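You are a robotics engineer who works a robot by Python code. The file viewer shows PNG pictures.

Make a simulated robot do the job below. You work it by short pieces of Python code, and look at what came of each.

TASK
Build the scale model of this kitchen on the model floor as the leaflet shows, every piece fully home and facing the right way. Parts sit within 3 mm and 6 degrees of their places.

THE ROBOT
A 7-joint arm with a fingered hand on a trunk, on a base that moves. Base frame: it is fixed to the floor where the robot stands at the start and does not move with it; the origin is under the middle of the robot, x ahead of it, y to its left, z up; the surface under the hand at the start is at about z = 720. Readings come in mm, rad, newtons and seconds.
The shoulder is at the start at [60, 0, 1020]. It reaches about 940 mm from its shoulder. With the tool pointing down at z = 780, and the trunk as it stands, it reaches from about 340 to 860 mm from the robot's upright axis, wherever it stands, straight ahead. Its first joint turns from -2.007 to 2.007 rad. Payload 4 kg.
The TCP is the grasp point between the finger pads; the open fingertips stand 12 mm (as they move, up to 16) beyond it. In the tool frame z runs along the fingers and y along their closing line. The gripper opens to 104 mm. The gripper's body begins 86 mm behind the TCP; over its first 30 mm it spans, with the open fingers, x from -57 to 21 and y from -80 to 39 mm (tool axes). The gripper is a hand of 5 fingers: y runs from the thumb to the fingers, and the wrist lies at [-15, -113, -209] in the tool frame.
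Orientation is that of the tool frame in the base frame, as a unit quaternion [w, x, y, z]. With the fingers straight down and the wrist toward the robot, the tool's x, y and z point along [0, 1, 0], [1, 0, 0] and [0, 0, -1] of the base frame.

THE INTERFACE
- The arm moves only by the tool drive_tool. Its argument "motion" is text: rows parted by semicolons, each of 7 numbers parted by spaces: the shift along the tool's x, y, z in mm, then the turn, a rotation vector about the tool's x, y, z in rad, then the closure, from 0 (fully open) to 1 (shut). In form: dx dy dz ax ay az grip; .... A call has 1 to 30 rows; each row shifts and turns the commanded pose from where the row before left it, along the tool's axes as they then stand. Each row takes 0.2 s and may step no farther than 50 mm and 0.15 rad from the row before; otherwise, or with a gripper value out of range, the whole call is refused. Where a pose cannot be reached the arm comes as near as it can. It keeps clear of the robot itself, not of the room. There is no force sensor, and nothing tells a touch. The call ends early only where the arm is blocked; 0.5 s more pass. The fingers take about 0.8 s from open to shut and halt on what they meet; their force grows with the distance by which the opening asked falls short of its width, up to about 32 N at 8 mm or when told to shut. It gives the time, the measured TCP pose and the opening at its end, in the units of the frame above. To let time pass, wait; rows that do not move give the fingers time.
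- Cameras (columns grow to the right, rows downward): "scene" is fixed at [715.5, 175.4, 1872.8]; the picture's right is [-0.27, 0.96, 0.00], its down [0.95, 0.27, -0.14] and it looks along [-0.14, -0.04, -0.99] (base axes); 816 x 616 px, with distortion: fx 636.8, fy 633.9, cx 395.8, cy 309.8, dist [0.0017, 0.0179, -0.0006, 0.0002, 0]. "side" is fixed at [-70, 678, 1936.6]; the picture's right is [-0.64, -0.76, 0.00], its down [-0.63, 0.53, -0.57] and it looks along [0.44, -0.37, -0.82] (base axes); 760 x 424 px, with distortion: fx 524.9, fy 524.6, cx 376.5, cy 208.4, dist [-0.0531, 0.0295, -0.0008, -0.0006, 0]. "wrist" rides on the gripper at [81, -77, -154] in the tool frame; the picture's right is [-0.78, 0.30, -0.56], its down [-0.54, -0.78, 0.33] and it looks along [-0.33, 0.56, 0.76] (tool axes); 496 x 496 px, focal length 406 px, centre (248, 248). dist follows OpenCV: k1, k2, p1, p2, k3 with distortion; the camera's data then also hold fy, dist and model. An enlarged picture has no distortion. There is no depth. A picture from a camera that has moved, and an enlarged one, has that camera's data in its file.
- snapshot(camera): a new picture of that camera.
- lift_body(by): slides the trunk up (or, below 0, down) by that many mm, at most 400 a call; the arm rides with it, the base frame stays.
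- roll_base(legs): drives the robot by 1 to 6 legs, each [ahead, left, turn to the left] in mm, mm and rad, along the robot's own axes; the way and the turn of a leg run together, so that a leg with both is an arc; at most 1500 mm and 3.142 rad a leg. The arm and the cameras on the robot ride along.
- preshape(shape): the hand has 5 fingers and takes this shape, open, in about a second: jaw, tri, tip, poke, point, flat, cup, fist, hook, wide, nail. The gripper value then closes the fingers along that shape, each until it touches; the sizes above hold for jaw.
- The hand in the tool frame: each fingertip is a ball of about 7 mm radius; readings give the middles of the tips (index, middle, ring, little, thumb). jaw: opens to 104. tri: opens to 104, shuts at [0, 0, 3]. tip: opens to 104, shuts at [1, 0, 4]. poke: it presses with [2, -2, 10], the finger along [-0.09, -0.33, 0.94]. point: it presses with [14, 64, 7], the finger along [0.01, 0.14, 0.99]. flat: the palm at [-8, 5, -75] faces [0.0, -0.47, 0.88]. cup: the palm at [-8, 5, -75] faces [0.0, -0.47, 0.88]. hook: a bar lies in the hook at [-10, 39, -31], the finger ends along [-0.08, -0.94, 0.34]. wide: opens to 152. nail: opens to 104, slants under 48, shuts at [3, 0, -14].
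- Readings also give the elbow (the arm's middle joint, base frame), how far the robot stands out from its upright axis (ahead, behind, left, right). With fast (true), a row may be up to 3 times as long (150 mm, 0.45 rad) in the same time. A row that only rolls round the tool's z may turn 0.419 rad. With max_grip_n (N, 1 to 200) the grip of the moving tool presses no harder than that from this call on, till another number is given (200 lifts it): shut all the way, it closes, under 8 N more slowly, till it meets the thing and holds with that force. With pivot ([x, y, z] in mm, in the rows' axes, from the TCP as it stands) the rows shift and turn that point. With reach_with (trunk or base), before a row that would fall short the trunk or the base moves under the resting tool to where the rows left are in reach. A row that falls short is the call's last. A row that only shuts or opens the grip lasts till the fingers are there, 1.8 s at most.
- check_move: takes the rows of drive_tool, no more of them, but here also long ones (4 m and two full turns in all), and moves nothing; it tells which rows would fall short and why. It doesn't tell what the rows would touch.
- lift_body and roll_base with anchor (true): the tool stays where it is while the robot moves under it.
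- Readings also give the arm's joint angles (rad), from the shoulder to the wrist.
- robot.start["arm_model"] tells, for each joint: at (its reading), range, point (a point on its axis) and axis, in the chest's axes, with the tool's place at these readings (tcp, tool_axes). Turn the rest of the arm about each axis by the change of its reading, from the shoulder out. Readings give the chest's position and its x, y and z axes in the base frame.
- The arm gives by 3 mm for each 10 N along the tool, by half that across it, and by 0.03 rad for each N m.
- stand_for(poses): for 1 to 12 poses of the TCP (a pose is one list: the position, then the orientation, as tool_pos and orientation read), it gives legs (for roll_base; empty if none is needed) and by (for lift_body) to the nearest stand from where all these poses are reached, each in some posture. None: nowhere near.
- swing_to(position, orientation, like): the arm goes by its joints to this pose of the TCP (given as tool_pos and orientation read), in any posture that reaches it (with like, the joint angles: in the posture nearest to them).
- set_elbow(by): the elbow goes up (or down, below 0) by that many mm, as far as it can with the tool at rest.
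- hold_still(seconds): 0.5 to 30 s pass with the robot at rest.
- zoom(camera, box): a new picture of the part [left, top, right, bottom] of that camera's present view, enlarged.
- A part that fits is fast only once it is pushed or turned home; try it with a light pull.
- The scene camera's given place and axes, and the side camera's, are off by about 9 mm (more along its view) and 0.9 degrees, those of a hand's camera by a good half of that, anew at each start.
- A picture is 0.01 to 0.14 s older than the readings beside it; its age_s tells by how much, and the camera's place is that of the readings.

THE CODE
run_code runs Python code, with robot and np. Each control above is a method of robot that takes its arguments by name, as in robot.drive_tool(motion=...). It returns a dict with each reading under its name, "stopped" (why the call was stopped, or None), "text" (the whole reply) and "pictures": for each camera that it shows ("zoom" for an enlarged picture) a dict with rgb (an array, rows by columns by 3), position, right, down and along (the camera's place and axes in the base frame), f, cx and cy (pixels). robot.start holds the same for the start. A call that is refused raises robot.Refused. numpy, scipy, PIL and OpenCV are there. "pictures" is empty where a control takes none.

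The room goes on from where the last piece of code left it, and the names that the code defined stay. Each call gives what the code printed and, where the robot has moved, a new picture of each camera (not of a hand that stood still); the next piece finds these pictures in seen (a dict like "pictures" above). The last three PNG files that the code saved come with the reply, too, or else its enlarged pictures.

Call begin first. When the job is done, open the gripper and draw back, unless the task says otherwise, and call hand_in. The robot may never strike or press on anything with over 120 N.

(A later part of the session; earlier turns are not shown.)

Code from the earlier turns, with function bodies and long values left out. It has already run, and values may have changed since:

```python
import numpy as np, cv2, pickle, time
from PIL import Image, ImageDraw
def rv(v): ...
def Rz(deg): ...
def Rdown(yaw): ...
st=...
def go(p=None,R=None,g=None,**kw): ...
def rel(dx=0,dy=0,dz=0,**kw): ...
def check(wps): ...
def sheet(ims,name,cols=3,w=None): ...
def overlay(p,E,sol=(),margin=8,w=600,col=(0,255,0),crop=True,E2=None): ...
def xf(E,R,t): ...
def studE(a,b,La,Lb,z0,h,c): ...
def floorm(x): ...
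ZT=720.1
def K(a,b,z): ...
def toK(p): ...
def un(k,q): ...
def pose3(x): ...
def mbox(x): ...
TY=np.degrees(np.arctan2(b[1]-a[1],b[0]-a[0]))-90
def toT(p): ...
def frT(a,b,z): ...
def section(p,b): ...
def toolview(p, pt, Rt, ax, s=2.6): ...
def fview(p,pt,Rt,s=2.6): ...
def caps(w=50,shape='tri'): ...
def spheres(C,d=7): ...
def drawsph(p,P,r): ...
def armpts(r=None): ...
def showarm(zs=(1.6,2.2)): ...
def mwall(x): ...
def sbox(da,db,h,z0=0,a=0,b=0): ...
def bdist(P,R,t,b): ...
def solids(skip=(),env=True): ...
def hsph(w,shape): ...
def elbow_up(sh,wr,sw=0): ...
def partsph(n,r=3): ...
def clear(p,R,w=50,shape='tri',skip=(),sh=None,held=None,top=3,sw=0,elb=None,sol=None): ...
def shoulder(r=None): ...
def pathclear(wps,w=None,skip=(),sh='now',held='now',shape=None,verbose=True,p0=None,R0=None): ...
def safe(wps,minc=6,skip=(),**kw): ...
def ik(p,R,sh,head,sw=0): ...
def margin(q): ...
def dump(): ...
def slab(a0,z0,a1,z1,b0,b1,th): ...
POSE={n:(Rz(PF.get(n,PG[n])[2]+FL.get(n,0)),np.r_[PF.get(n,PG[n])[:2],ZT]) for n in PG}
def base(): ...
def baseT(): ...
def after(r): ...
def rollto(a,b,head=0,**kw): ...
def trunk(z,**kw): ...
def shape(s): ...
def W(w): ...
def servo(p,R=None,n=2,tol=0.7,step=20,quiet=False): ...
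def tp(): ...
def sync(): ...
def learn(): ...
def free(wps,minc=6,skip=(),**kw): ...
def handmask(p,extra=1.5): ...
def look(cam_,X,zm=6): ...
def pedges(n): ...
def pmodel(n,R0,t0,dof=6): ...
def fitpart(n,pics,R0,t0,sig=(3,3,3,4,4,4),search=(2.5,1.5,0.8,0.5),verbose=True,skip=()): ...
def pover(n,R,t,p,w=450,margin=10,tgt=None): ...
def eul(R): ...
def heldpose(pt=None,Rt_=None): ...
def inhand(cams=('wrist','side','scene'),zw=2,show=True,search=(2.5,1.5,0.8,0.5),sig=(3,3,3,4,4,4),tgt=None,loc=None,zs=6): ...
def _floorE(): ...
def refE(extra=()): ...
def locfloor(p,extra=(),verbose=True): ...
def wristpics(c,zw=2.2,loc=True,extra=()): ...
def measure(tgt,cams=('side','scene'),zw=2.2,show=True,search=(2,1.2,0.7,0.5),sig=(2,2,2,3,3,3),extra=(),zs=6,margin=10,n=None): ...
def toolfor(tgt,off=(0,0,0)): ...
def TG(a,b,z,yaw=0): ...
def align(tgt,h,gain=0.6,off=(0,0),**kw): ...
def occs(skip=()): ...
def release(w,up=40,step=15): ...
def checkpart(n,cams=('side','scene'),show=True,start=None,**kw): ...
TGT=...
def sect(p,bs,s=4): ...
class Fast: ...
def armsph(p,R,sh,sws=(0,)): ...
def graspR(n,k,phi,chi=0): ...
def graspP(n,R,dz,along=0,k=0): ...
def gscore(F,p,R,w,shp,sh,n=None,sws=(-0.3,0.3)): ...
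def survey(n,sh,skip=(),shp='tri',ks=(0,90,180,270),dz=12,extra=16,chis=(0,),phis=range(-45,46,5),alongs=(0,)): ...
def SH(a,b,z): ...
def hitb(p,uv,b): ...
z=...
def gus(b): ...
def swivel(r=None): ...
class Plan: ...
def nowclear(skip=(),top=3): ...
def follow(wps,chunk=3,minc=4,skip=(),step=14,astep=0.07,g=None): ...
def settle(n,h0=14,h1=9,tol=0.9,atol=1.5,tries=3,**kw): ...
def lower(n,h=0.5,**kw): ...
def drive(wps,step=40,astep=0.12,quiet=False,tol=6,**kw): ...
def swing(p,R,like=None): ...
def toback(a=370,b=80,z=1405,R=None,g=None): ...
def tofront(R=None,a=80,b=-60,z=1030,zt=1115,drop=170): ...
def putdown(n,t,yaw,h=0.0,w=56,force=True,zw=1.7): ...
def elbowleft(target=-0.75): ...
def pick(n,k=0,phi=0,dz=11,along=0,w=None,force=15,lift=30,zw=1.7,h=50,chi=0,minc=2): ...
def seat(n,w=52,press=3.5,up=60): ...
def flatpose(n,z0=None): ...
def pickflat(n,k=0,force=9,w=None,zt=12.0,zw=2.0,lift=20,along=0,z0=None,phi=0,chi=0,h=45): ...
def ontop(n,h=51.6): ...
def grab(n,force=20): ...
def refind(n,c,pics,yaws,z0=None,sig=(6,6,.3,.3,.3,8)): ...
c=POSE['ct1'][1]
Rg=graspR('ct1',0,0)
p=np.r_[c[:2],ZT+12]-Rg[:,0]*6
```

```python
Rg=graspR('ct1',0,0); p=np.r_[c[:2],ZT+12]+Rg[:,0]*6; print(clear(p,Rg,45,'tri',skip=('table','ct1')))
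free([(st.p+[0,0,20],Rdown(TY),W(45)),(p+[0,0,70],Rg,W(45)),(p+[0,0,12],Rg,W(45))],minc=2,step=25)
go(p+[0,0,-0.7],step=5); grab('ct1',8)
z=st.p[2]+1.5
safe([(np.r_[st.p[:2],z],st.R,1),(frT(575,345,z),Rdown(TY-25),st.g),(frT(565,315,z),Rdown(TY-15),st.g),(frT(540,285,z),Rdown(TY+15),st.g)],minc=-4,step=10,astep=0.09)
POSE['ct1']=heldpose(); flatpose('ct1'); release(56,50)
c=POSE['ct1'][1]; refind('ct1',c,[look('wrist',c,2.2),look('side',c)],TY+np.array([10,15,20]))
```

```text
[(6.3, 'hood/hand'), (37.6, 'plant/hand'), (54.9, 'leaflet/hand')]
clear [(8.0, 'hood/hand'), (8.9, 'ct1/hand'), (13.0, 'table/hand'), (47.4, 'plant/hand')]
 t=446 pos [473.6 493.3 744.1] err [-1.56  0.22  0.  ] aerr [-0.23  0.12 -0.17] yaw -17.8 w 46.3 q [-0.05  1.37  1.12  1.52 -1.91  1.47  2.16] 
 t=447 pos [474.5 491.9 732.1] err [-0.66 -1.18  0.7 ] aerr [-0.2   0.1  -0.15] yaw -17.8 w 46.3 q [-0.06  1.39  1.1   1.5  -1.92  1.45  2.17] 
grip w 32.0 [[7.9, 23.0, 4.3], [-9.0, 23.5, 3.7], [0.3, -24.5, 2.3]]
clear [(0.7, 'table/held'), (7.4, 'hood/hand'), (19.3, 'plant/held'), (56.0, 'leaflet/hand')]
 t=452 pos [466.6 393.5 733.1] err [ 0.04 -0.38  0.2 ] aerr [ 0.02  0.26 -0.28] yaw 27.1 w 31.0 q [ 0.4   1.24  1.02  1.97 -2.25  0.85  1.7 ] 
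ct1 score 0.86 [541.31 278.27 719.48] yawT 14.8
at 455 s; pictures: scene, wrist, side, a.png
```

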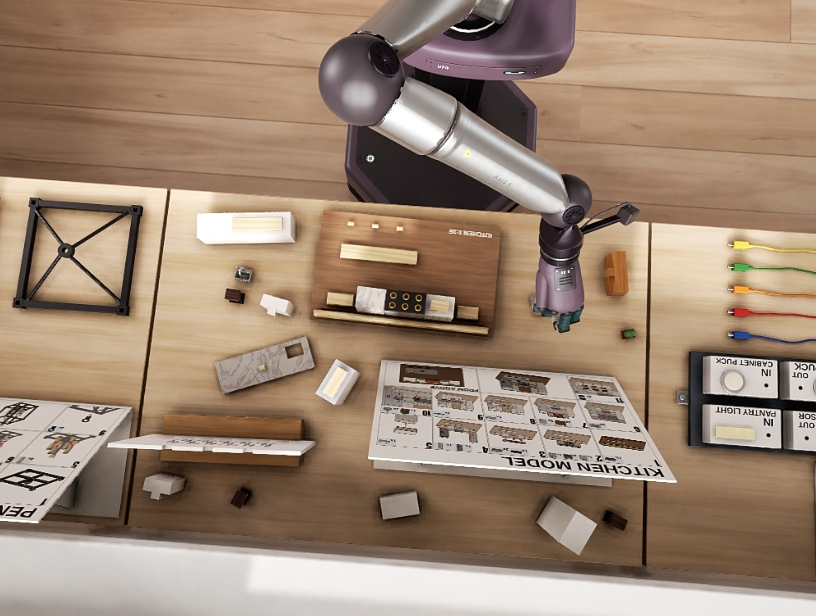

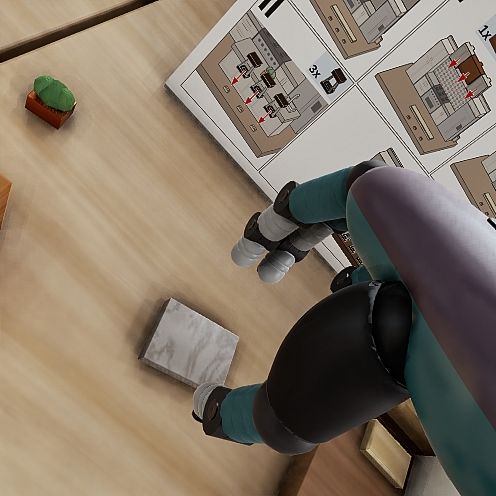

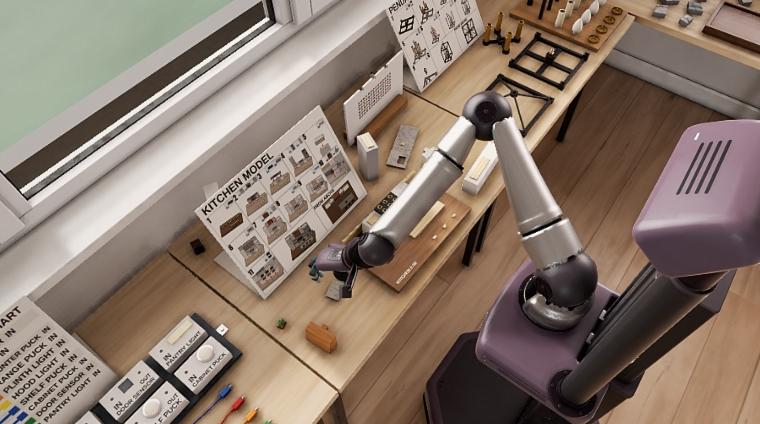

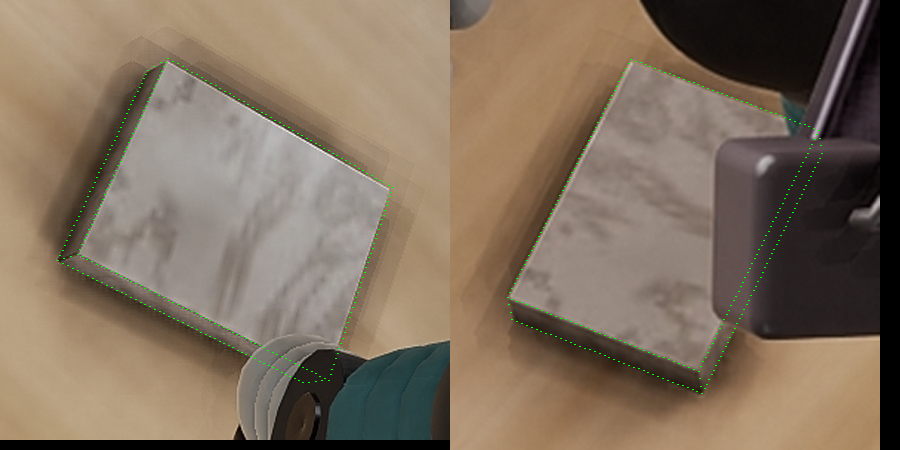

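```python
shape('nail'); go(g=W(46),quiet=True); ft=np.array(st.r['fingertips']); print(st.r['gripper_width'],ft[[0,4]])
Rg=graspR('ct1',0,0); mid=(ft[0]+ft[4])/2; c=POSE['ct1'][1]
p=np.r_[c[:2],ZT]-Rg@np.r_[mid[:2],0]; ztouch=ZT+ft[[0,4],2].max()+7.5
go(p+[0,0,30],Rg,quiet=True); learn(); go(np.r_[p[:2],ztouch+4],step=10); learn()
A=[look('side',c),look('wrist',c,2)]
go(np.r_[p[:2],ztouch-1],step=3); print(np.array(st.r['fingertips'])[[0,4]])
grab('ct1',5); A+=[look('side',c),look('wrist',c,2)]
rel(dz=12,step=8); print(np.array(st.r['fingertips'])[[0,4]]); A+=[look('side',c),look('wrist',c,2)]
sheet([A[i]['rgb'][60:380,200:560] for i in (0,2,4)]+[cv2.resize(A[i]['rgb'],(360,360)) for i in (1,3,5)],'a.png',3,450)
```

```text
42.4 [[  0.4  28.5 -14.6]
 [  1.1 -28.6 -13.9]]
 t=460 pos [471.5 386.5 719. ] err [ 1.83 -0.45  1.3 ] aerr [0.1  0.17 0.03] yaw 27.2 w 45.4 q [ 0.41  1.27  1.    1.96 -2.3   0.84  1.71] 
 t=461 pos [470.1 386.5 715.2] err [ 0.43 -0.45  2.5 ] aerr [0.09 0.15 0.02] yaw 27.2 w 45.4 q [ 0.41  1.28  0.99  1.96 -2.32  0.84  1.72] 
[[  0.8  30.2 -13.6]
 [  1.1 -30.7 -14.7]]
grip w 34.2 [[2.0, 22.6, -14.3], [-9.2, -1.7, -47.2], [1.0, -25.2, -14.9]]
 t=463 pos [468.9 386.9 723.6] err [-0.77 -0.05 -1.1 ] aerr [0.09 0.15 0.02] yaw 27.2 w 31.1 q [ 0.42  1.26  1.01  1.97 -2.28  0.84  1.7 ] 
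[[  2.   22.6 -14.3]
 [  1.7 -24.3 -15.5]]
at 463 s; pictures: scene, wrist, side, a.png
```

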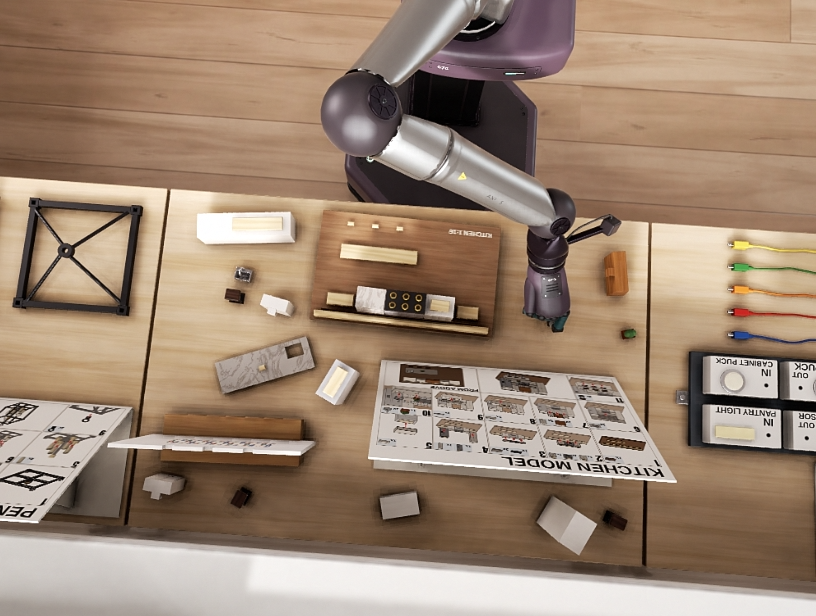

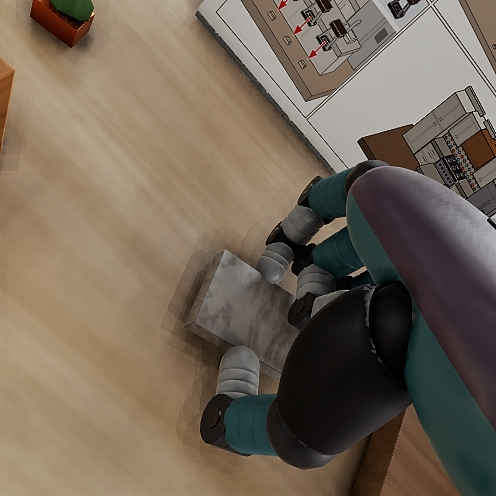

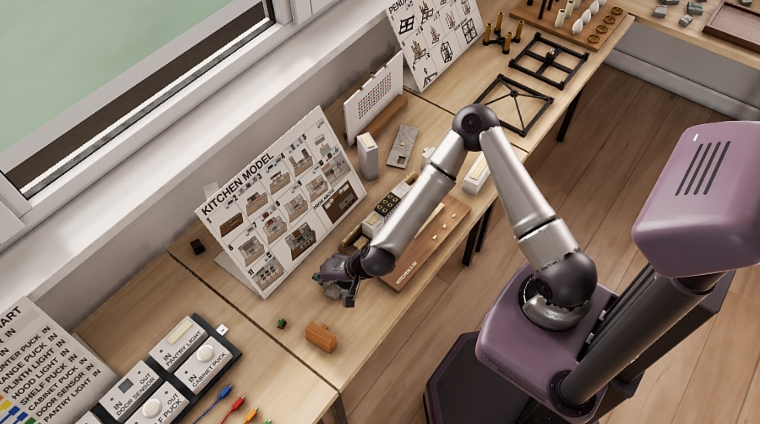

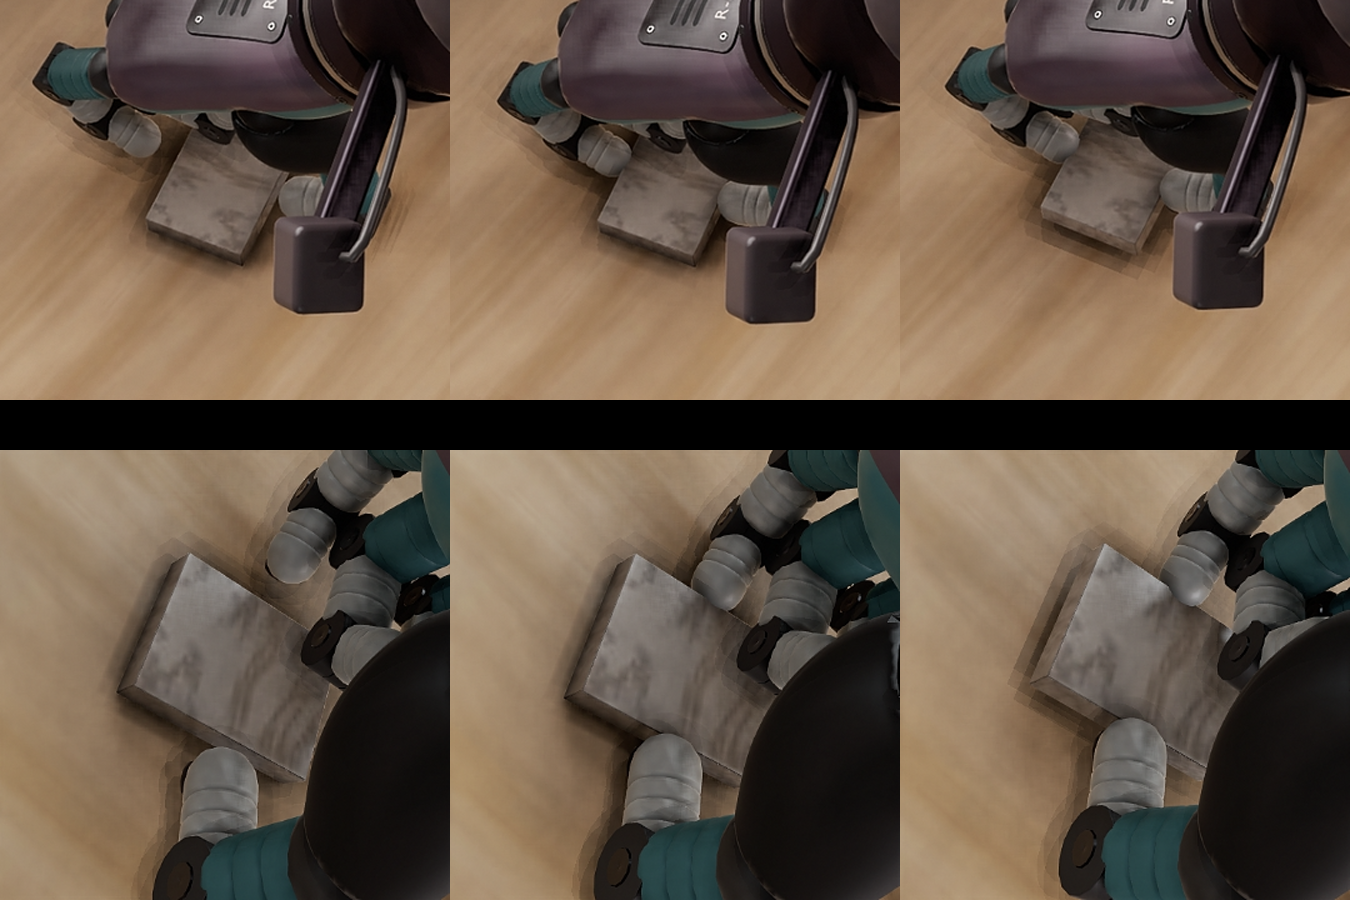

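```python
_caps0=caps
def caps(w=50,shape='tri'):
    if shape!='nail': return _caps0(w,shape)
    C=_caps0(w,'tip'); h=w/2+7; C=C[:8]
    C+=[((6,-28,-98),(3,-44,-55),17),((3,-44,-55),(1,-h-23,-22),9.5),((1,-h-23,-22),(1,-h,-14.5),8)]
    C+=[((3,30,-82),(1,h+30,-42),10),((1,h+30,-42),(1,h+17,-19),8.5),((1,h+17,-19),(1,h,-14.5),8)]
    for x in [-9,-26,-41]: C+=[((x,22,-78),(x,28,-32),9),((x,28,-32),(x,2,-33),8.5)]
    return C
s=open('lib9.py').read(); i=s.index('def handmask'); j=s.index('def look'); exec(s[i:j].replace("in('tri','tip')","in('tri','tip','nail')"))
inhand(cams=('wrist','side'),zw=2.2,search=(3,2,1,0.6),sig=(3,3,3,5,5,5),show=False); print(st.held[2])
p0=st.p.copy(); R0=st.R.copy()
for i in range(2):
    drive([(p0+[25,0,0],Rz(15)@R0,1),(p0+[-25,10,5],Rz(-15)@R0,1),(p0+[0,-10,0],R0,1),(p0+[0,0,8],R0,1),(p0,R0,1)]*2,step=30,quiet=True); print(st.r['gripper_width'],np.array(st.r['fingertips'])[[0,4]].tolist())
    inhand(cams=('wrist','side'),zw=2.2,search=(3,2,1,0.6),sig=(3,3,3,5,5,5)); print(st.held[2])
```

```text
fit [-0.19  0.9   0.7   0.77  1.71 -0.97] sd [0.38 0.06 0.62 0.46 0.4  0.22] inl wr:88/93
in hand: shift [ 1.    0.15 -0.71] turn [1.17 1.47 0.97]
fit [ 0.57 -0.31  0.06 -0.07  0.02  0.01] sd [0.59 0.31 1.32 0.28 0.28 0.24] inl si:69/77
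fixed cams - wrist (K axes) [ 0.51 -0.41  0.06]
[ 1.97  0.04 -5.8 ]
31.0 [[2.0, 22.6, -14.3], [0.7, -23.6, -14.8]]
fit [ 0.04 -0.34  0.04 -0.86 -0.22  1.14] sd [0.39 0.07 0.62 0.47 0.42 0.22] inl wr:89/90
in hand: shift [-0.39 -0.13 -0.04] turn [ 0.19 -0.87 -1.14]
fit [ 0.48  0.5  -0.11 -0.05  0.04  0.06] sd [0.6  0.31 1.33 0.29 0.29 0.25] inl si:60/64
fixed cams - wrist (K axes) [ 0.56  0.4  -0.11]
[ 1.57 -0.09 -5.84]
31.0 [[2.0, 22.6, -14.3], [0.7, -23.6, -14.8]]
fit [ 0.05  0.05 -0.27 -0.06 -0.16  0.07] sd [0.37 0.07 0.61 0.47 0.41 0.22] inl wr:88/91
in hand: shift [0.01 0.08 0.27] turn [-0.11 -0.13 -0.07]
fit [-0.61 -0.4  -0.33 -0.04  0.02  0.04] sd [0.6  0.31 1.34 0.29 0.29 0.26] inl si:56/62
fixed cams - wrist (K axes) [-0.67 -0.29 -0.33]
[ 1.58 -0.01 -5.57]
at 474 s; pictures: scene, wrist, side, a.png
```

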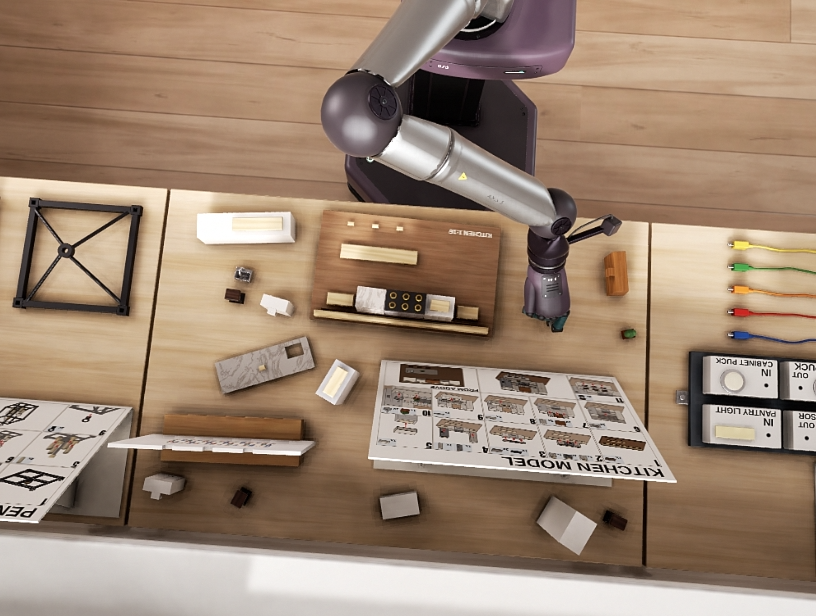

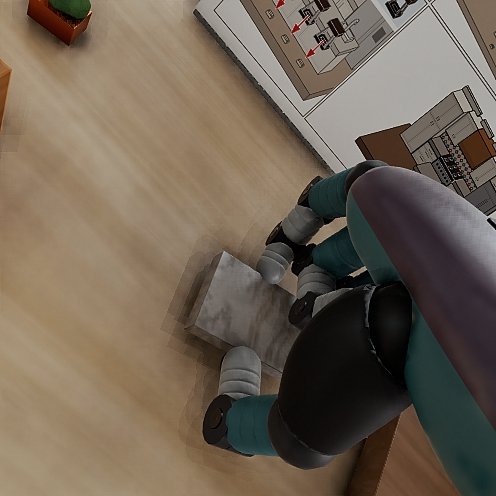

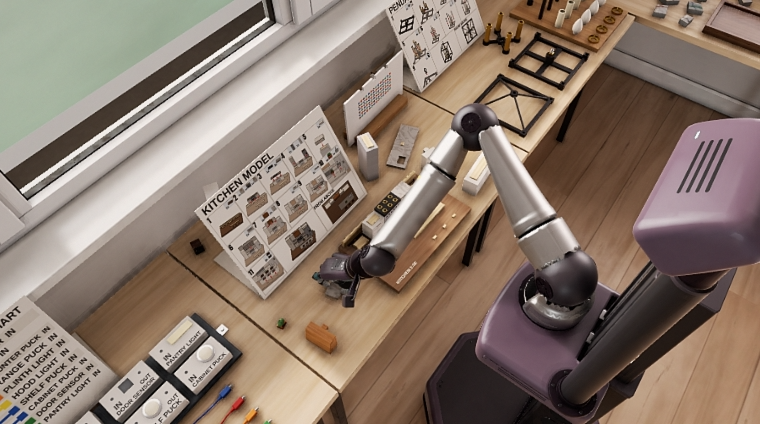

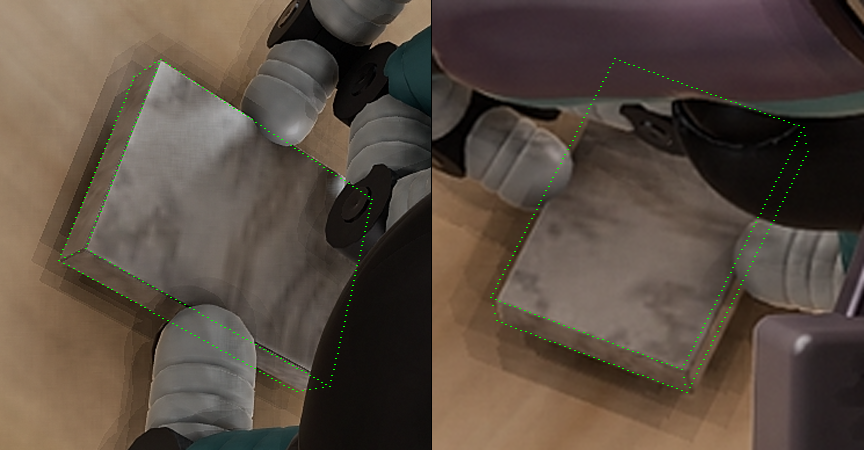

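```python
tgt=TGT['ct1']; p,R=toolfor(tgt,(0,2,13))
free([(np.r_[st.p[:2],ZT+35],st.R,1),(K(-10,150,70),R,1),(p+[0,0,5],R,1),(p,R,1)],minc=0,step=20)
settle('ct1',h1=7,zw=2.2,show=False)
if abs(measure.e[:2]).max()<1.2: lower('ct1',h=0,zw=2.2)
```

```text
clear [(5.9, 'cook/held'), (9.2, 'cabB/held'), (13.7, 'range/held'), (17.3, 'table/held')]
 t=478 pos [538.1 203.3 797.2] err [-1.34 -0.23  0.07] aerr [-0.5   0.15  0.05] yaw 9.7 w 31.0 q [ 0.89  1.01  1.08  2.05 -2.08  0.71  1.56] 
locfloor [ 0.06 -0.78 -0.1   0.27 -0.1  -1.42] inl 0.86 of 228 sd [0.13 0.08 0.29]
fit [-0.18  0.13  0.58 -0.83 -0.06 -0.14] sd [0.32 0.14 0.54 0.48 0.4  0.2 ] inl wr:88/90 si:9/27
ct1 off (a,b,z) [-0.65  2.32 13.6 ] deg [-1.25  0.33 -0.13] tool-cmd [-0.34  0.18  0.02]
w 31.0 [[2.0, 22.6, -14.3], [-8.7, -1.8, -57.8], [0.7, -23.6, -14.8]]
locfloor [ 0.04 -1.13  0.25 -0.1   0.12  0.01] inl 0.88 of 182 sd [0.14 0.09 0.36]
fit [ 0.4   0.57 -1.31  2.29  0.91  1.12] sd [0.32 0.14 0.59 0.64 0.39 0.23] inl wr:61/92 si:12/32
ct1 off (a,b,z) [0.36 1.76 5.17] deg [2.72 0.59 1.02] tool-cmd [-0.11  1.13 -0.54]
w 31.0 [[2.0, 22.6, -14.3], [-8.7, -1.8, -57.8], [0.7, -23.6, -14.8]]
locfloor [-0.86 -0.17 -0.52 -0.21 -0.06  0.57] inl 0.85 of 198 sd [0.13 0.09 0.31]
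fit [-0.42 -0.52  1.3  -2.85 -0.66 -1.14] sd [0.33 0.17 0.55 0.43 0.39 0.19] inl wr:85/90 si:15/31
ct1 off (a,b,z) [-0.18  0.02  7.71] deg [-2.82 -0.36 -1.19] tool-cmd [ 0.34  0.69 -0.59]
w 31.0 [[2.0, 22.6, -14.3], [-8.7, -1.8, -57.8], [0.7, -23.6, -14.8]]
locfloor [-1.29  0.33 -0.01  0.46  0.1  -0.44] inl 0.85 of 185 sd [0.14 0.09 0.36]
fit [-0.19  0.08  0.43 -0.3   0.1  -0.06] sd [0.3  0.14 0.53 0.44 0.37 0.18] inl wr:82/90 si:19/32
ct1 off (a,b,z) [-0.63 -0.45  7.49] deg [-0.53  0.07 -0.17] tool-cmd [-0.44 -0.57  0.07]
locfloor [ 0.28  0.52  1.19 -0.37  0.07  1.02] inl 0.90 of 163 sd [0.14 0.08 0.36]
fit [-0.49  0.2   0.08  1.    1.24 -0.14] sd [0.32 0.13 0.58 0.52 0.43 0.18] inl wr:82/90 si:14/34
ct1 off (a,b,z) [-0.56  0.37  1.23] deg [ 1.23  1.15 -0.27] tool-cmd [-0.06 -0.    1.15]
at 481 s; pictures: scene, wrist, side, a.png
```

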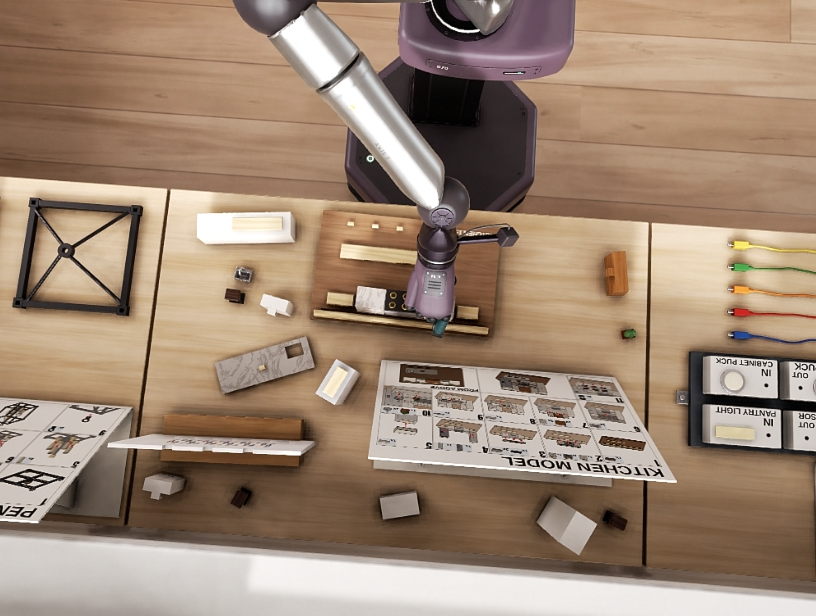

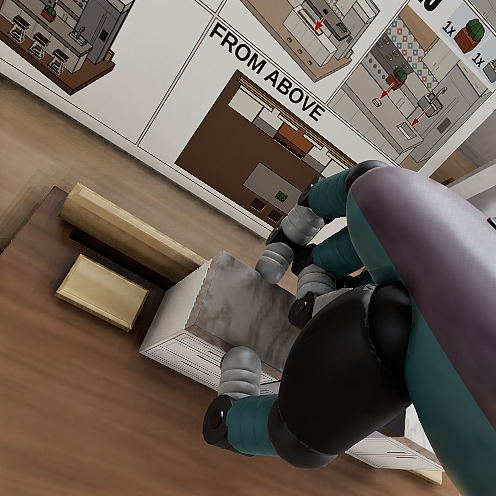

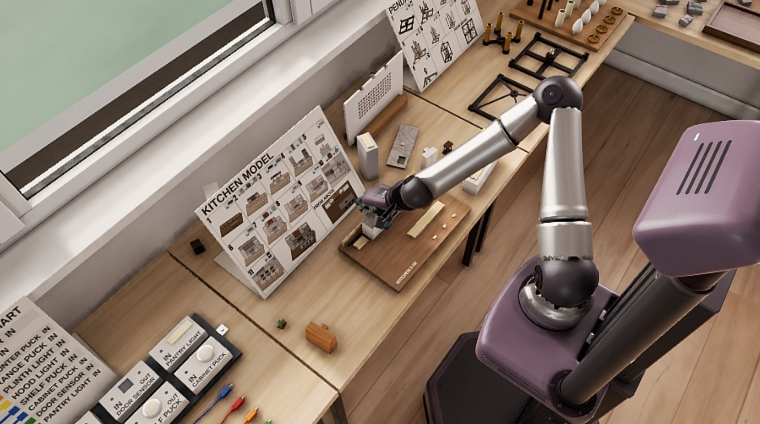

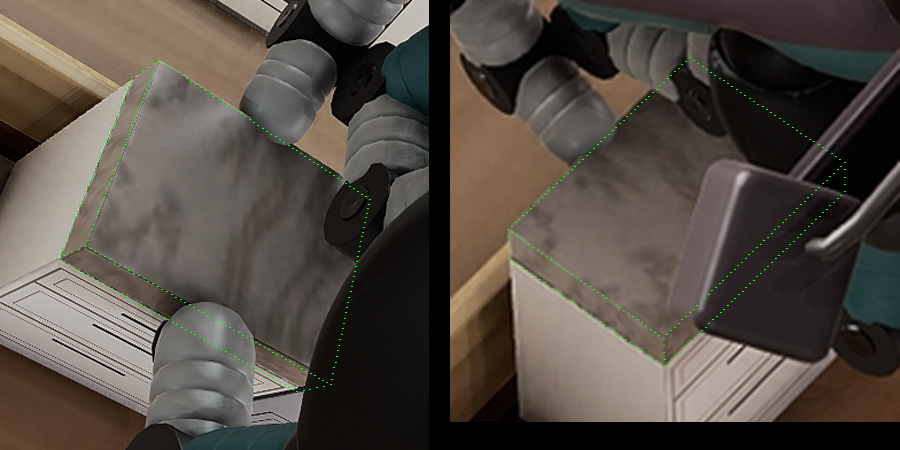

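```python
seat('ct1',w=46,press=1.8,up=45); shape('tri'); go(g=W(54),quiet=True)
free([(frT(540,-60,930),Rdown(TY+50),st.g)]); rollto(90,-50,anchor=True)
checkpart('ct1',sig=(1.5,1.5,1.5,2,2,2)); im=np.array(Image.open('a.png'))
checkpart('fridge',sig=(3,3,.5,.5,.5,3)); flatpose('fridge'); sheet([im,np.array(Image.open('a.png'))],'a.png',2,700)
print(np.array(st.r['joint angles']),swivel())
```

```text
clear [(4.7, 'ct1/hand'), (9.6, 'cabB/hand'), (13.9, 'cook/hand')]
clear [(25.6, 'ct1/hand'), (27.6, 'cook/hand'), (33.3, 'cabB/hand'), (55.7, 'range/hand')]
 t=490 pos [539.5  56.  931.7] err [-0.84 -0.87  1.7 ] aerr [0.36 0.03 0.36] yaw 62.7 w 54.3 q [ 1.42  1.29  1.64  1.66 -0.87  1.1  -0.72] 
base (array([ 86.93, -49.95]), np.float64(0.027990860217446567)) tcpT [538.79 -61.13 931.3 ] yawT 50.2
fit [ 0.19  0.23  0.56 -0.04  0.79  0.66] sd [0.03 0.04 0.09 0.26 0.32 0.1 ] inl si:168/180 sc:164/182
ct1 off [0.17 0.2  0.56] deg [0.1  0.78 0.66]
ct1 T [570.55  83.27 790.26] yaw 10.5 tilt 0.8
fit [ 0.7   1.16  0.53 -0.1   0.14 -1.47] sd [0.09 0.04 0.11 0.03 0.08 0.07] inl si:195/312 sc:171/279
fridge off [149.85  19.91 -17.46] deg [ 0.03  0.18 65.53]
fridge T [714.76 -79.53 720.63] yaw 75.9 tilt 0.2
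[ 1.43  1.12  1.68  2.05 -0.92  0.84 -0.34] 1.2297426793101396
at 494 s; pictures: scene, wrist, side, a.png
```

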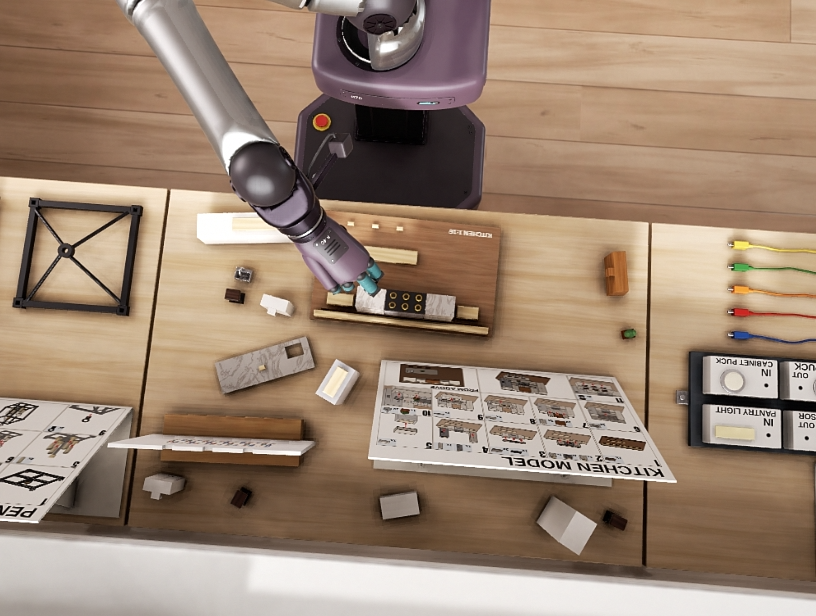

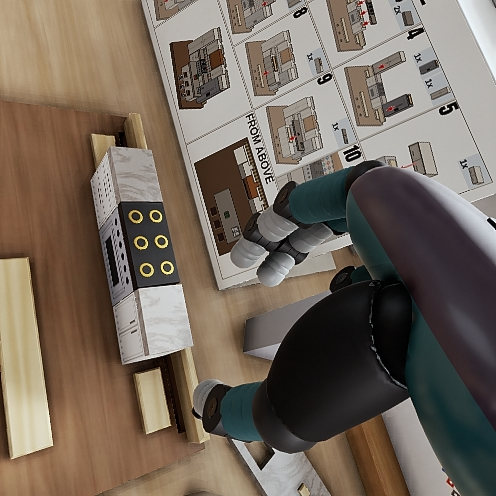

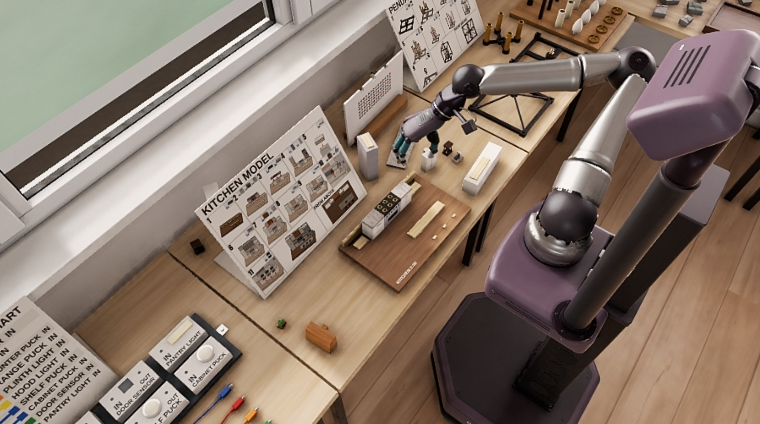

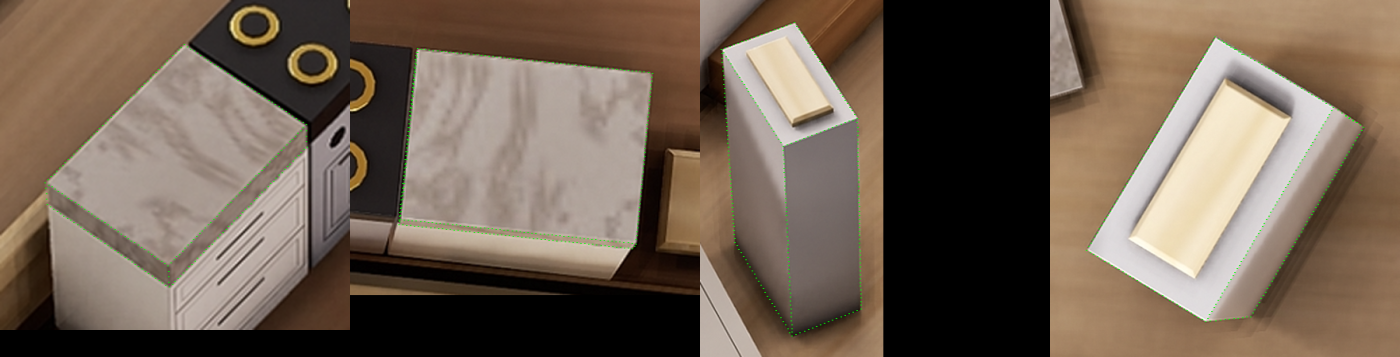

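```python
pick('fridge',dz=16,force=18,zw=1.3,lift=35)
tgt=TGT['fridge']; p,R=toolfor(tgt,(0,-8,40))
free([(np.r_[st.p[:2],p[2]+10],st.R,1),(toolfor(tgt,(0,-25,50))[0],R,1),(p,R,1)],minc=3,step=25)
measure(tgt,zw=1.3,show=False,zs=5); align(tgt,13,off=(0,-4))
settle('fridge',zw=1.3,atol=0.8,zs=5)
```

```text
clear [(27.4, 'leaflet/hand'), (30.1, 'fridge/hand'), (67.9, 'wall/hand'), (110.1, 'ct2/hand')]
clear [(8.6, 'fridge/hand'), (19.1, 'leaflet/hand'), (64.6, 'wall/hand')]
clear [(7.9, 'fridge/hand'), (16.6, 'leaflet/hand'), (61.1, 'wall/hand')]
 t=497 pos [715.8  76.4 841.8] err [ 0.57  1.24 -0.1 ] aerr [ 0.1  -0.13  0.08] yaw 76.0 w 54.3 q [ 0.93  1.43  1.47  1.36 -0.94  1.03 -0.84] 
grip w 28.8 [[7.9, 21.2, 3.9], [-8.3, 22.0, 4.5], [-0.1, -23.0, 2.3]]
fit [ 0.07  0.71 -0.38 -0.07  0.57  0.21] sd [0.14 0.12 0.4  0.06 0.07 0.1 ] inl wr:204/222
in hand: shift [0.73 0.47 0.37] turn [ 0.2   0.54 -0.21]
clear [(8.1, 'ct2/held'), (9.1, 'cabA/held'), (18.0, 'floor/held'), (34.4, 'leaflet/hand')]
 t=504 pos [573.6  20.8 900.1] err [ 0.37 -0.21  0.43] aerr [0.16 0.06 0.46] yaw 10.7 w 28.8 q [ 1.18  0.41  1.11  2.2  -1.29  0.26  0.99] 
locfloor [-0.29 -0.53 -0.9  -0.04  0.49 -0.5 ] inl 0.60 of 235 sd [0.21 0.18 0.42]
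fit [-0.05  0.12  0.33 -0.05  0.04  0.02] sd [0.05 0.04 0.13 0.03 0.04 0.09] inl wr:172/221 si:126/186 sc:83/166
fridge off (a,b,z) [ 0.27 -8.26 40.51] deg [0.08 0.02 0.41] tool-cmd [ 0.23 -0.53  0.1 ]
w 28.8 [[9.5, 21.0, 4.2], [-8.3, 22.0, 4.5], [0.5, -24.1, 3.1]]
locfloor [ 0.21 -0.03 -0.14  0.01  0.7  -1.01] inl 0.54 of 266 sd [0.18 0.14 0.38]
fit [ 0.08 -0.09 -0.5  -0.    0.07 -0.15] sd [0.05 0.04 0.13 0.04 0.04 0.09] inl wr:164/194 si:132/171 sc:85/161
fridge off (a,b,z) [ 1.26 -4.37 13.58] deg [-0.21 -0.29 -0.24] tool-cmd [0.53 0.19 1.07]
w 28.8 [[9.5, 21.0, 4.2], [-8.3, 22.0, 4.5], [0.5, -24.1, 3.1]]
locfloor [ 0.36  0.73  0.26  0.43  0.47 -1.02] inl 0.53 of 294 sd [0.18 0.15 0.4 ]
fit [ 0.   -0.15  0.34  0.1  -0.04  0.15] sd [0.05 0.07 0.13 0.07 0.04 0.09] inl wr:139/183 si:126/164 sc:56/131
fridge off (a,b,z) [ 0.88 -0.06  9.41] deg [ 0.3  -0.2  -0.14] tool-cmd [ 0.54 -0.46  0.06]
at 506 s; pictures: scene, wrist, side, a.png
```

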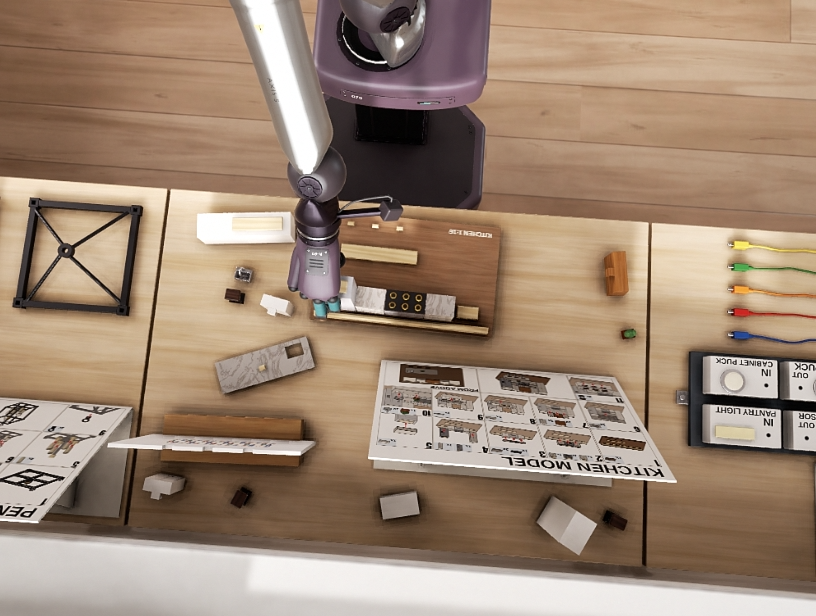

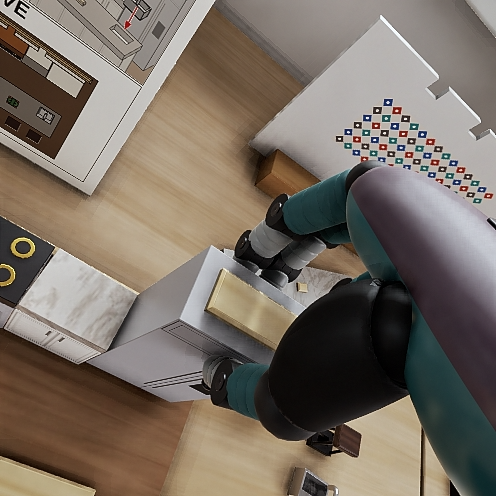

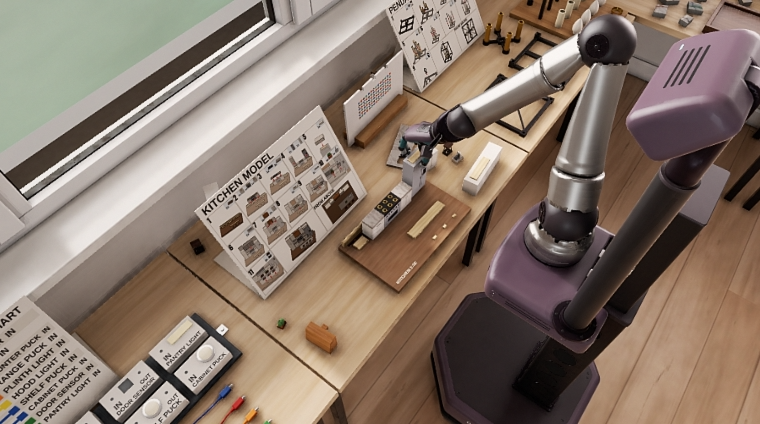

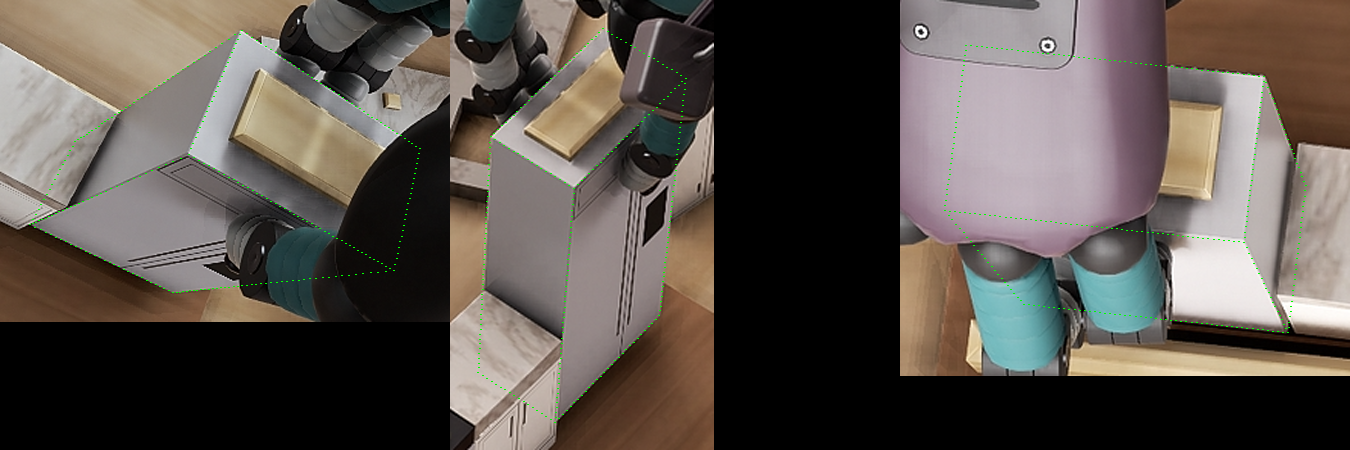

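```python
lower('fridge',zw=1.3,zs=5,show=False)
if measure.e[2]<1.6:
    seat('fridge',w=52,up=50); free([(frT(540,-120,960),Rdown(TY+60),st.g)],quiet=True); checkpart('fridge',sig=(1.5,1.5,1.5,2,2,2))
for k,w,x0 in ((180,50,[0,-15,0,0,14]),(180,50,[0,-5,0,8,14]),(0,50,[0,20,0,0,14]),(270,68,[0,-30,0,0,14]),(90,68,[0,0,0,0,14])):
    pl=Plan('pantry',SH(370,140,1405),w=w,sws=(-0.6,0,0.6)); print(k,end=' ')
    pl.grasp(k,x0,[(-3,3),(-40,40),(-3,3),(-8,8) if k%180==0 else (-3,3),(13,18)])
```

```text
locfloor [ 0.39 -1.04 -0.59 -0.11  0.73 -0.39] inl 0.58 of 338 sd [0.16 0.13 0.32]
fit [ 0.24  0.23 -0.34  0.19 -0.2   0.02] sd [0.06 0.07 0.14 0.07 0.04 0.09] inl wr:146/180 si:118/164 sc:53/124
fridge off (a,b,z) [-0.32 -0.08  0.47] deg [-0.15 -0.03 -0.08] tool-cmd [-0.44  0.19  0.31]
clear [(7.3, 'fridge/hand'), (61.3, 'ct2/hand'), (70.3, 'cabA/hand')]
clear [(29.6, 'fridge/hand'), (103.1, 'ct2/hand'), (111.7, 'cabA/hand')]
fit [-0.15 -0.32  0.43 -0.01  0.04  0.06] sd [0.04 0.09 0.11 0.08 0.04 0.08] inl si:204/271 sc:100/230
fridge off [-0.25 -0.3   0.43] deg [-0.01  0.04  0.06]
fridge T [564.06 -94.59 738.52] yaw 10.4 tilt 0.0
180 grasp [  3.   -16.12   3.     8.    15.83] clear [('sill', 5.6), ('leaflet', 6.7), ('own', 18.1)]
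180 grasp [  3.   -15.58   3.     8.    15.31] clear [('sill', 5.1), ('leaflet', 8.2), ('own', 18.1)]
0 grasp [-0.   19.96  0.03 -4.73 13.87] clear [('own', 18.6), ('sill', 27.7), ('leaflet', 28.1)]
270 grasp [ -3.   -40.     3.     3.    15.35] clear [('own', 18.0), ('sill', 18.2), ('room', 35.6)]
90 grasp [-3.    6.37  2.99 -3.   15.3 ] clear [('sill', -1.8), ('leaflet', 0.6), ('own', 17.9)]
at 515 s; pictures: scene, wrist, side, a.png
```

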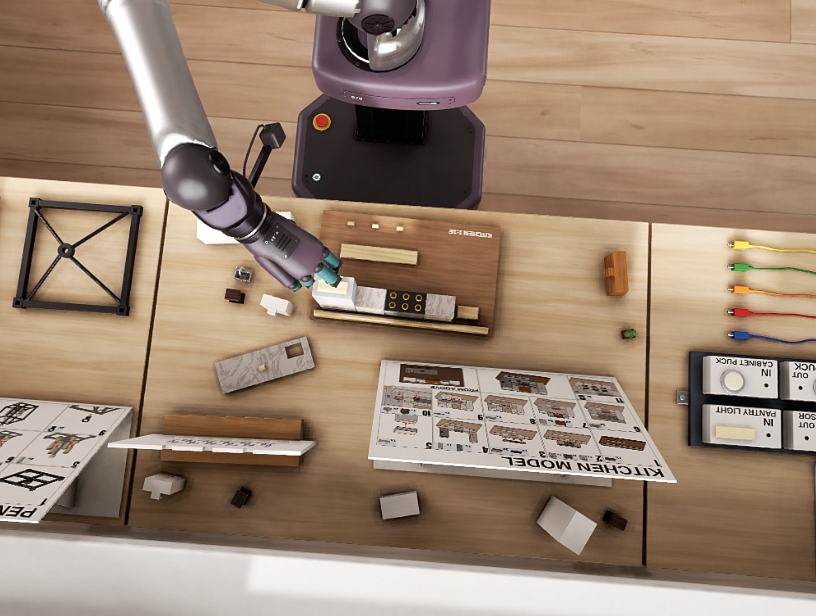

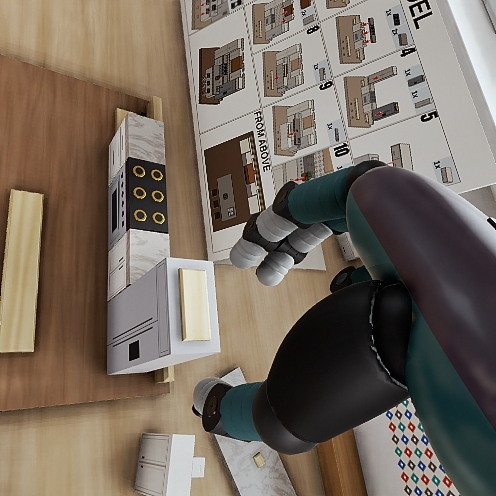

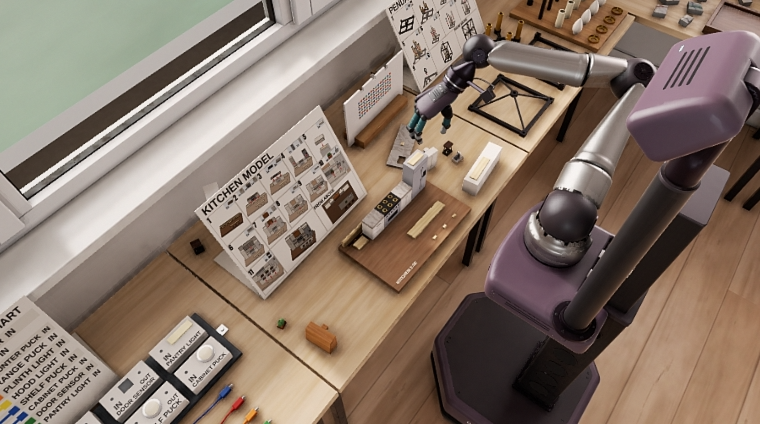

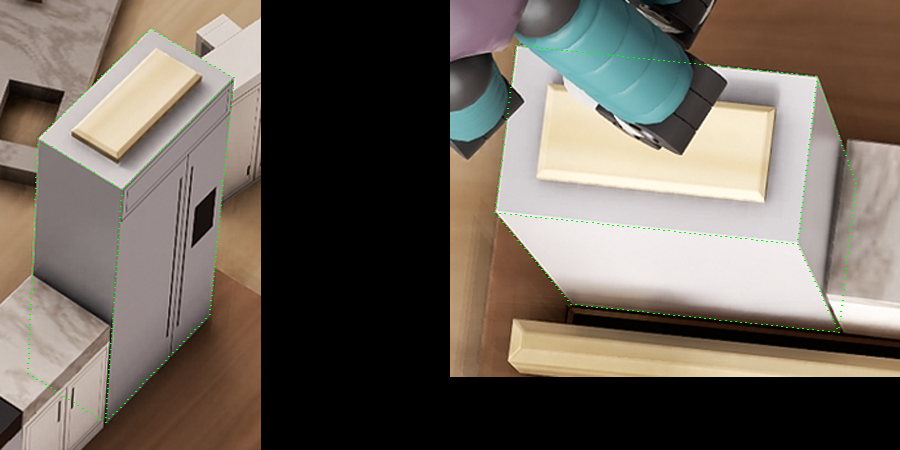

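```python
sh=SH(370,140,1405)
pl=Plan('pantry',sh,w=52,sws=(-0.6,0,0.6)); pl.grasp(0,[0,20,0,0,15],[(-.5,.5),(-22,22),(-.5,.5),(-2,2),(15,17)])
for sw in (-0.7,0,0.7):
    print('sw',sw)
    for nm,p_,R_ in [('pick',pl.gp,pl.gR)]+[('y%d'%y,frT(850,240,1120),Rdown(TY+y)@rv([0,0.35,0])) for y in (-119,-60,0,60,120,180)]:
        print(nm,[q[4:].round(1).tolist() for q in ik(p_,R_,sh,TY,sw)],end='; ')
    print()
```

```text
grasp [-0.5  20.19 -0.5  -2.   15.  ] clear [('own', 19.1), ('sill', 24.7), ('leaflet', 30.9)]
sw -0.7
pick [[0.2, 1.2, 2.9]]; y-119 [[0.1, 1.0, 2.6]]; y-60 [[1.6, -0.0, 0.3], [-1.1, 0.0, 3.0], [-1.5, 0.0, -2.8]]; y0 [[2.4, 0.9, -1.7], [-0.7, -0.9, 1.4]]; y60 [[1.6, 1.4, -2.0], [-1.5, -1.4, 1.1]]; y120 [[1.0, 1.7, -2.4], [-2.1, -1.7, 0.7]]; y180 [[-2.6, -1.6, 0.1]]; 
sw 0
pick [[2.6, -1.2, 0.0]]; y-119 [[2.5, -1.1, 0.1]]; y-60 [[1.4, -0.6, 0.2], [-1.8, 0.6, -2.9]]; y0 [[-0.5, -0.6, 0.7], [2.7, 0.6, -2.5]]; y60 [[1.1, 0.8, -1.9], [-2.1, -0.8, 1.2]]; y120 [[0.5, 1.4, -2.1], [-2.7, -1.4, 1.0]]; y180 [[-0.1, 1.5, -2.7]]; 
sw 0.7
pick [[1.9, -1.4, 0.1], [-1.3, 1.4, -3.0]]; y-119 [[1.9, -1.5, 0.4], [-1.2, 1.5, -2.8]]; y-60 [[1.2, -1.2, -0.0]]; y0 [[0.3, -0.5, -0.6], [-2.8, 0.5, 2.5]]; y60 [[0.1, 0.5, -1.2]]; y120 [[-0.2, 1.3, -1.7]]; y180 [[-0.6, 1.7, -2.3], [2.5, -1.7, 0.9]];
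at 515 s; pictures: none, as the robot has not moved
```

```python
toback(370,130,R=Rdown(TY+50),g=W(52))
pl.sh=shoulder()
WP=pl.path([(pl.gp+frT(-15,0,100),pl.gR),(pl.gp+frT(-25,0,290),pl.gR)],N=16,it=80); pl.show(3)
way=[(frT(860,220,1130),Rdown(TY-10),st.g),(frT(860,250,1140),Rdown(TY-70)@rv([0,0.2,0]),st.g),(WP[-1][0],WP[-1][1],st.g)]
check(way); pathclear(way)
```

```text
clear [(47.7, 'fridge/hand'), (120.1, 'ct2/hand'), (120.4, 'cook/hand'), (144.5, 'cabA/hand')]
chest [99.3, -28.7, 1217.0] tcp [566.3 101.7 929.6]
chest [100.0, -28.9, 1407.8] tcp [ 565.4  102.  1117.8]
base (array([368.37, 131.16]), np.float64(-0.25848803734796455)) tcpT [ 857.91  157.89 1118.4 ] yawT 49.8
[ 1.03  1.23  1.05  2.   -1.36  0.33 -0.1 ] 0.993107857531047
0 [914. 309. 863.] yawT -119 z [ 0.3  -0.18 -0.94] [('own', 19.1), ('sill', 24.7), ('leaflet', 30.9)]
3 [910. 309. 917.] yawT -112 z [ 0.07 -0.2  -0.98] [('Hsill', 20.5), ('leaflet', 21.0), ('sill', 23.2)]
6 [904. 307. 971.] yawT -112 z [ 0.03 -0.2  -0.98] [('leaflet', 28.2), ('Hsill', 30.3), ('Hstrut', 30.6)]
9 [ 900.  308. 1026.] yawT -115 z [ 0.08 -0.19 -0.98] [('Hleaflet', 40.4), ('Hstrut', 44.5), ('Hstrut', 46.4)]
12 [ 897.  309. 1080.] yawT -118 z [ 0.19 -0.17 -0.97] [('Hleaflet', 37.5), ('Hsill', 48.9), ('Hstrut', 67.1)]
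15 [ 895.  309. 1135.] yawT -121 z [ 0.29 -0.18 -0.94] [('Hleaflet', 48.2), ('Hsill', 56.0), ('Hroom', 82.8)]
every row is in reach
fingertips at the last pose, as now bent (base frame): [[804.0, 458.0, 1151.0], [789.0, 463.0, 1145.0], [767.0, 514.0, 1194.0], [755.0, 519.0, 1196.0], [819.0, 526.0, 1150.0]]
clear [(100.0, 'frame/hand'), (122.6, 'leaflet/hand'), (172.2, 'sill/hand')]
at 525 s; pictures: scene, wrist, side
```

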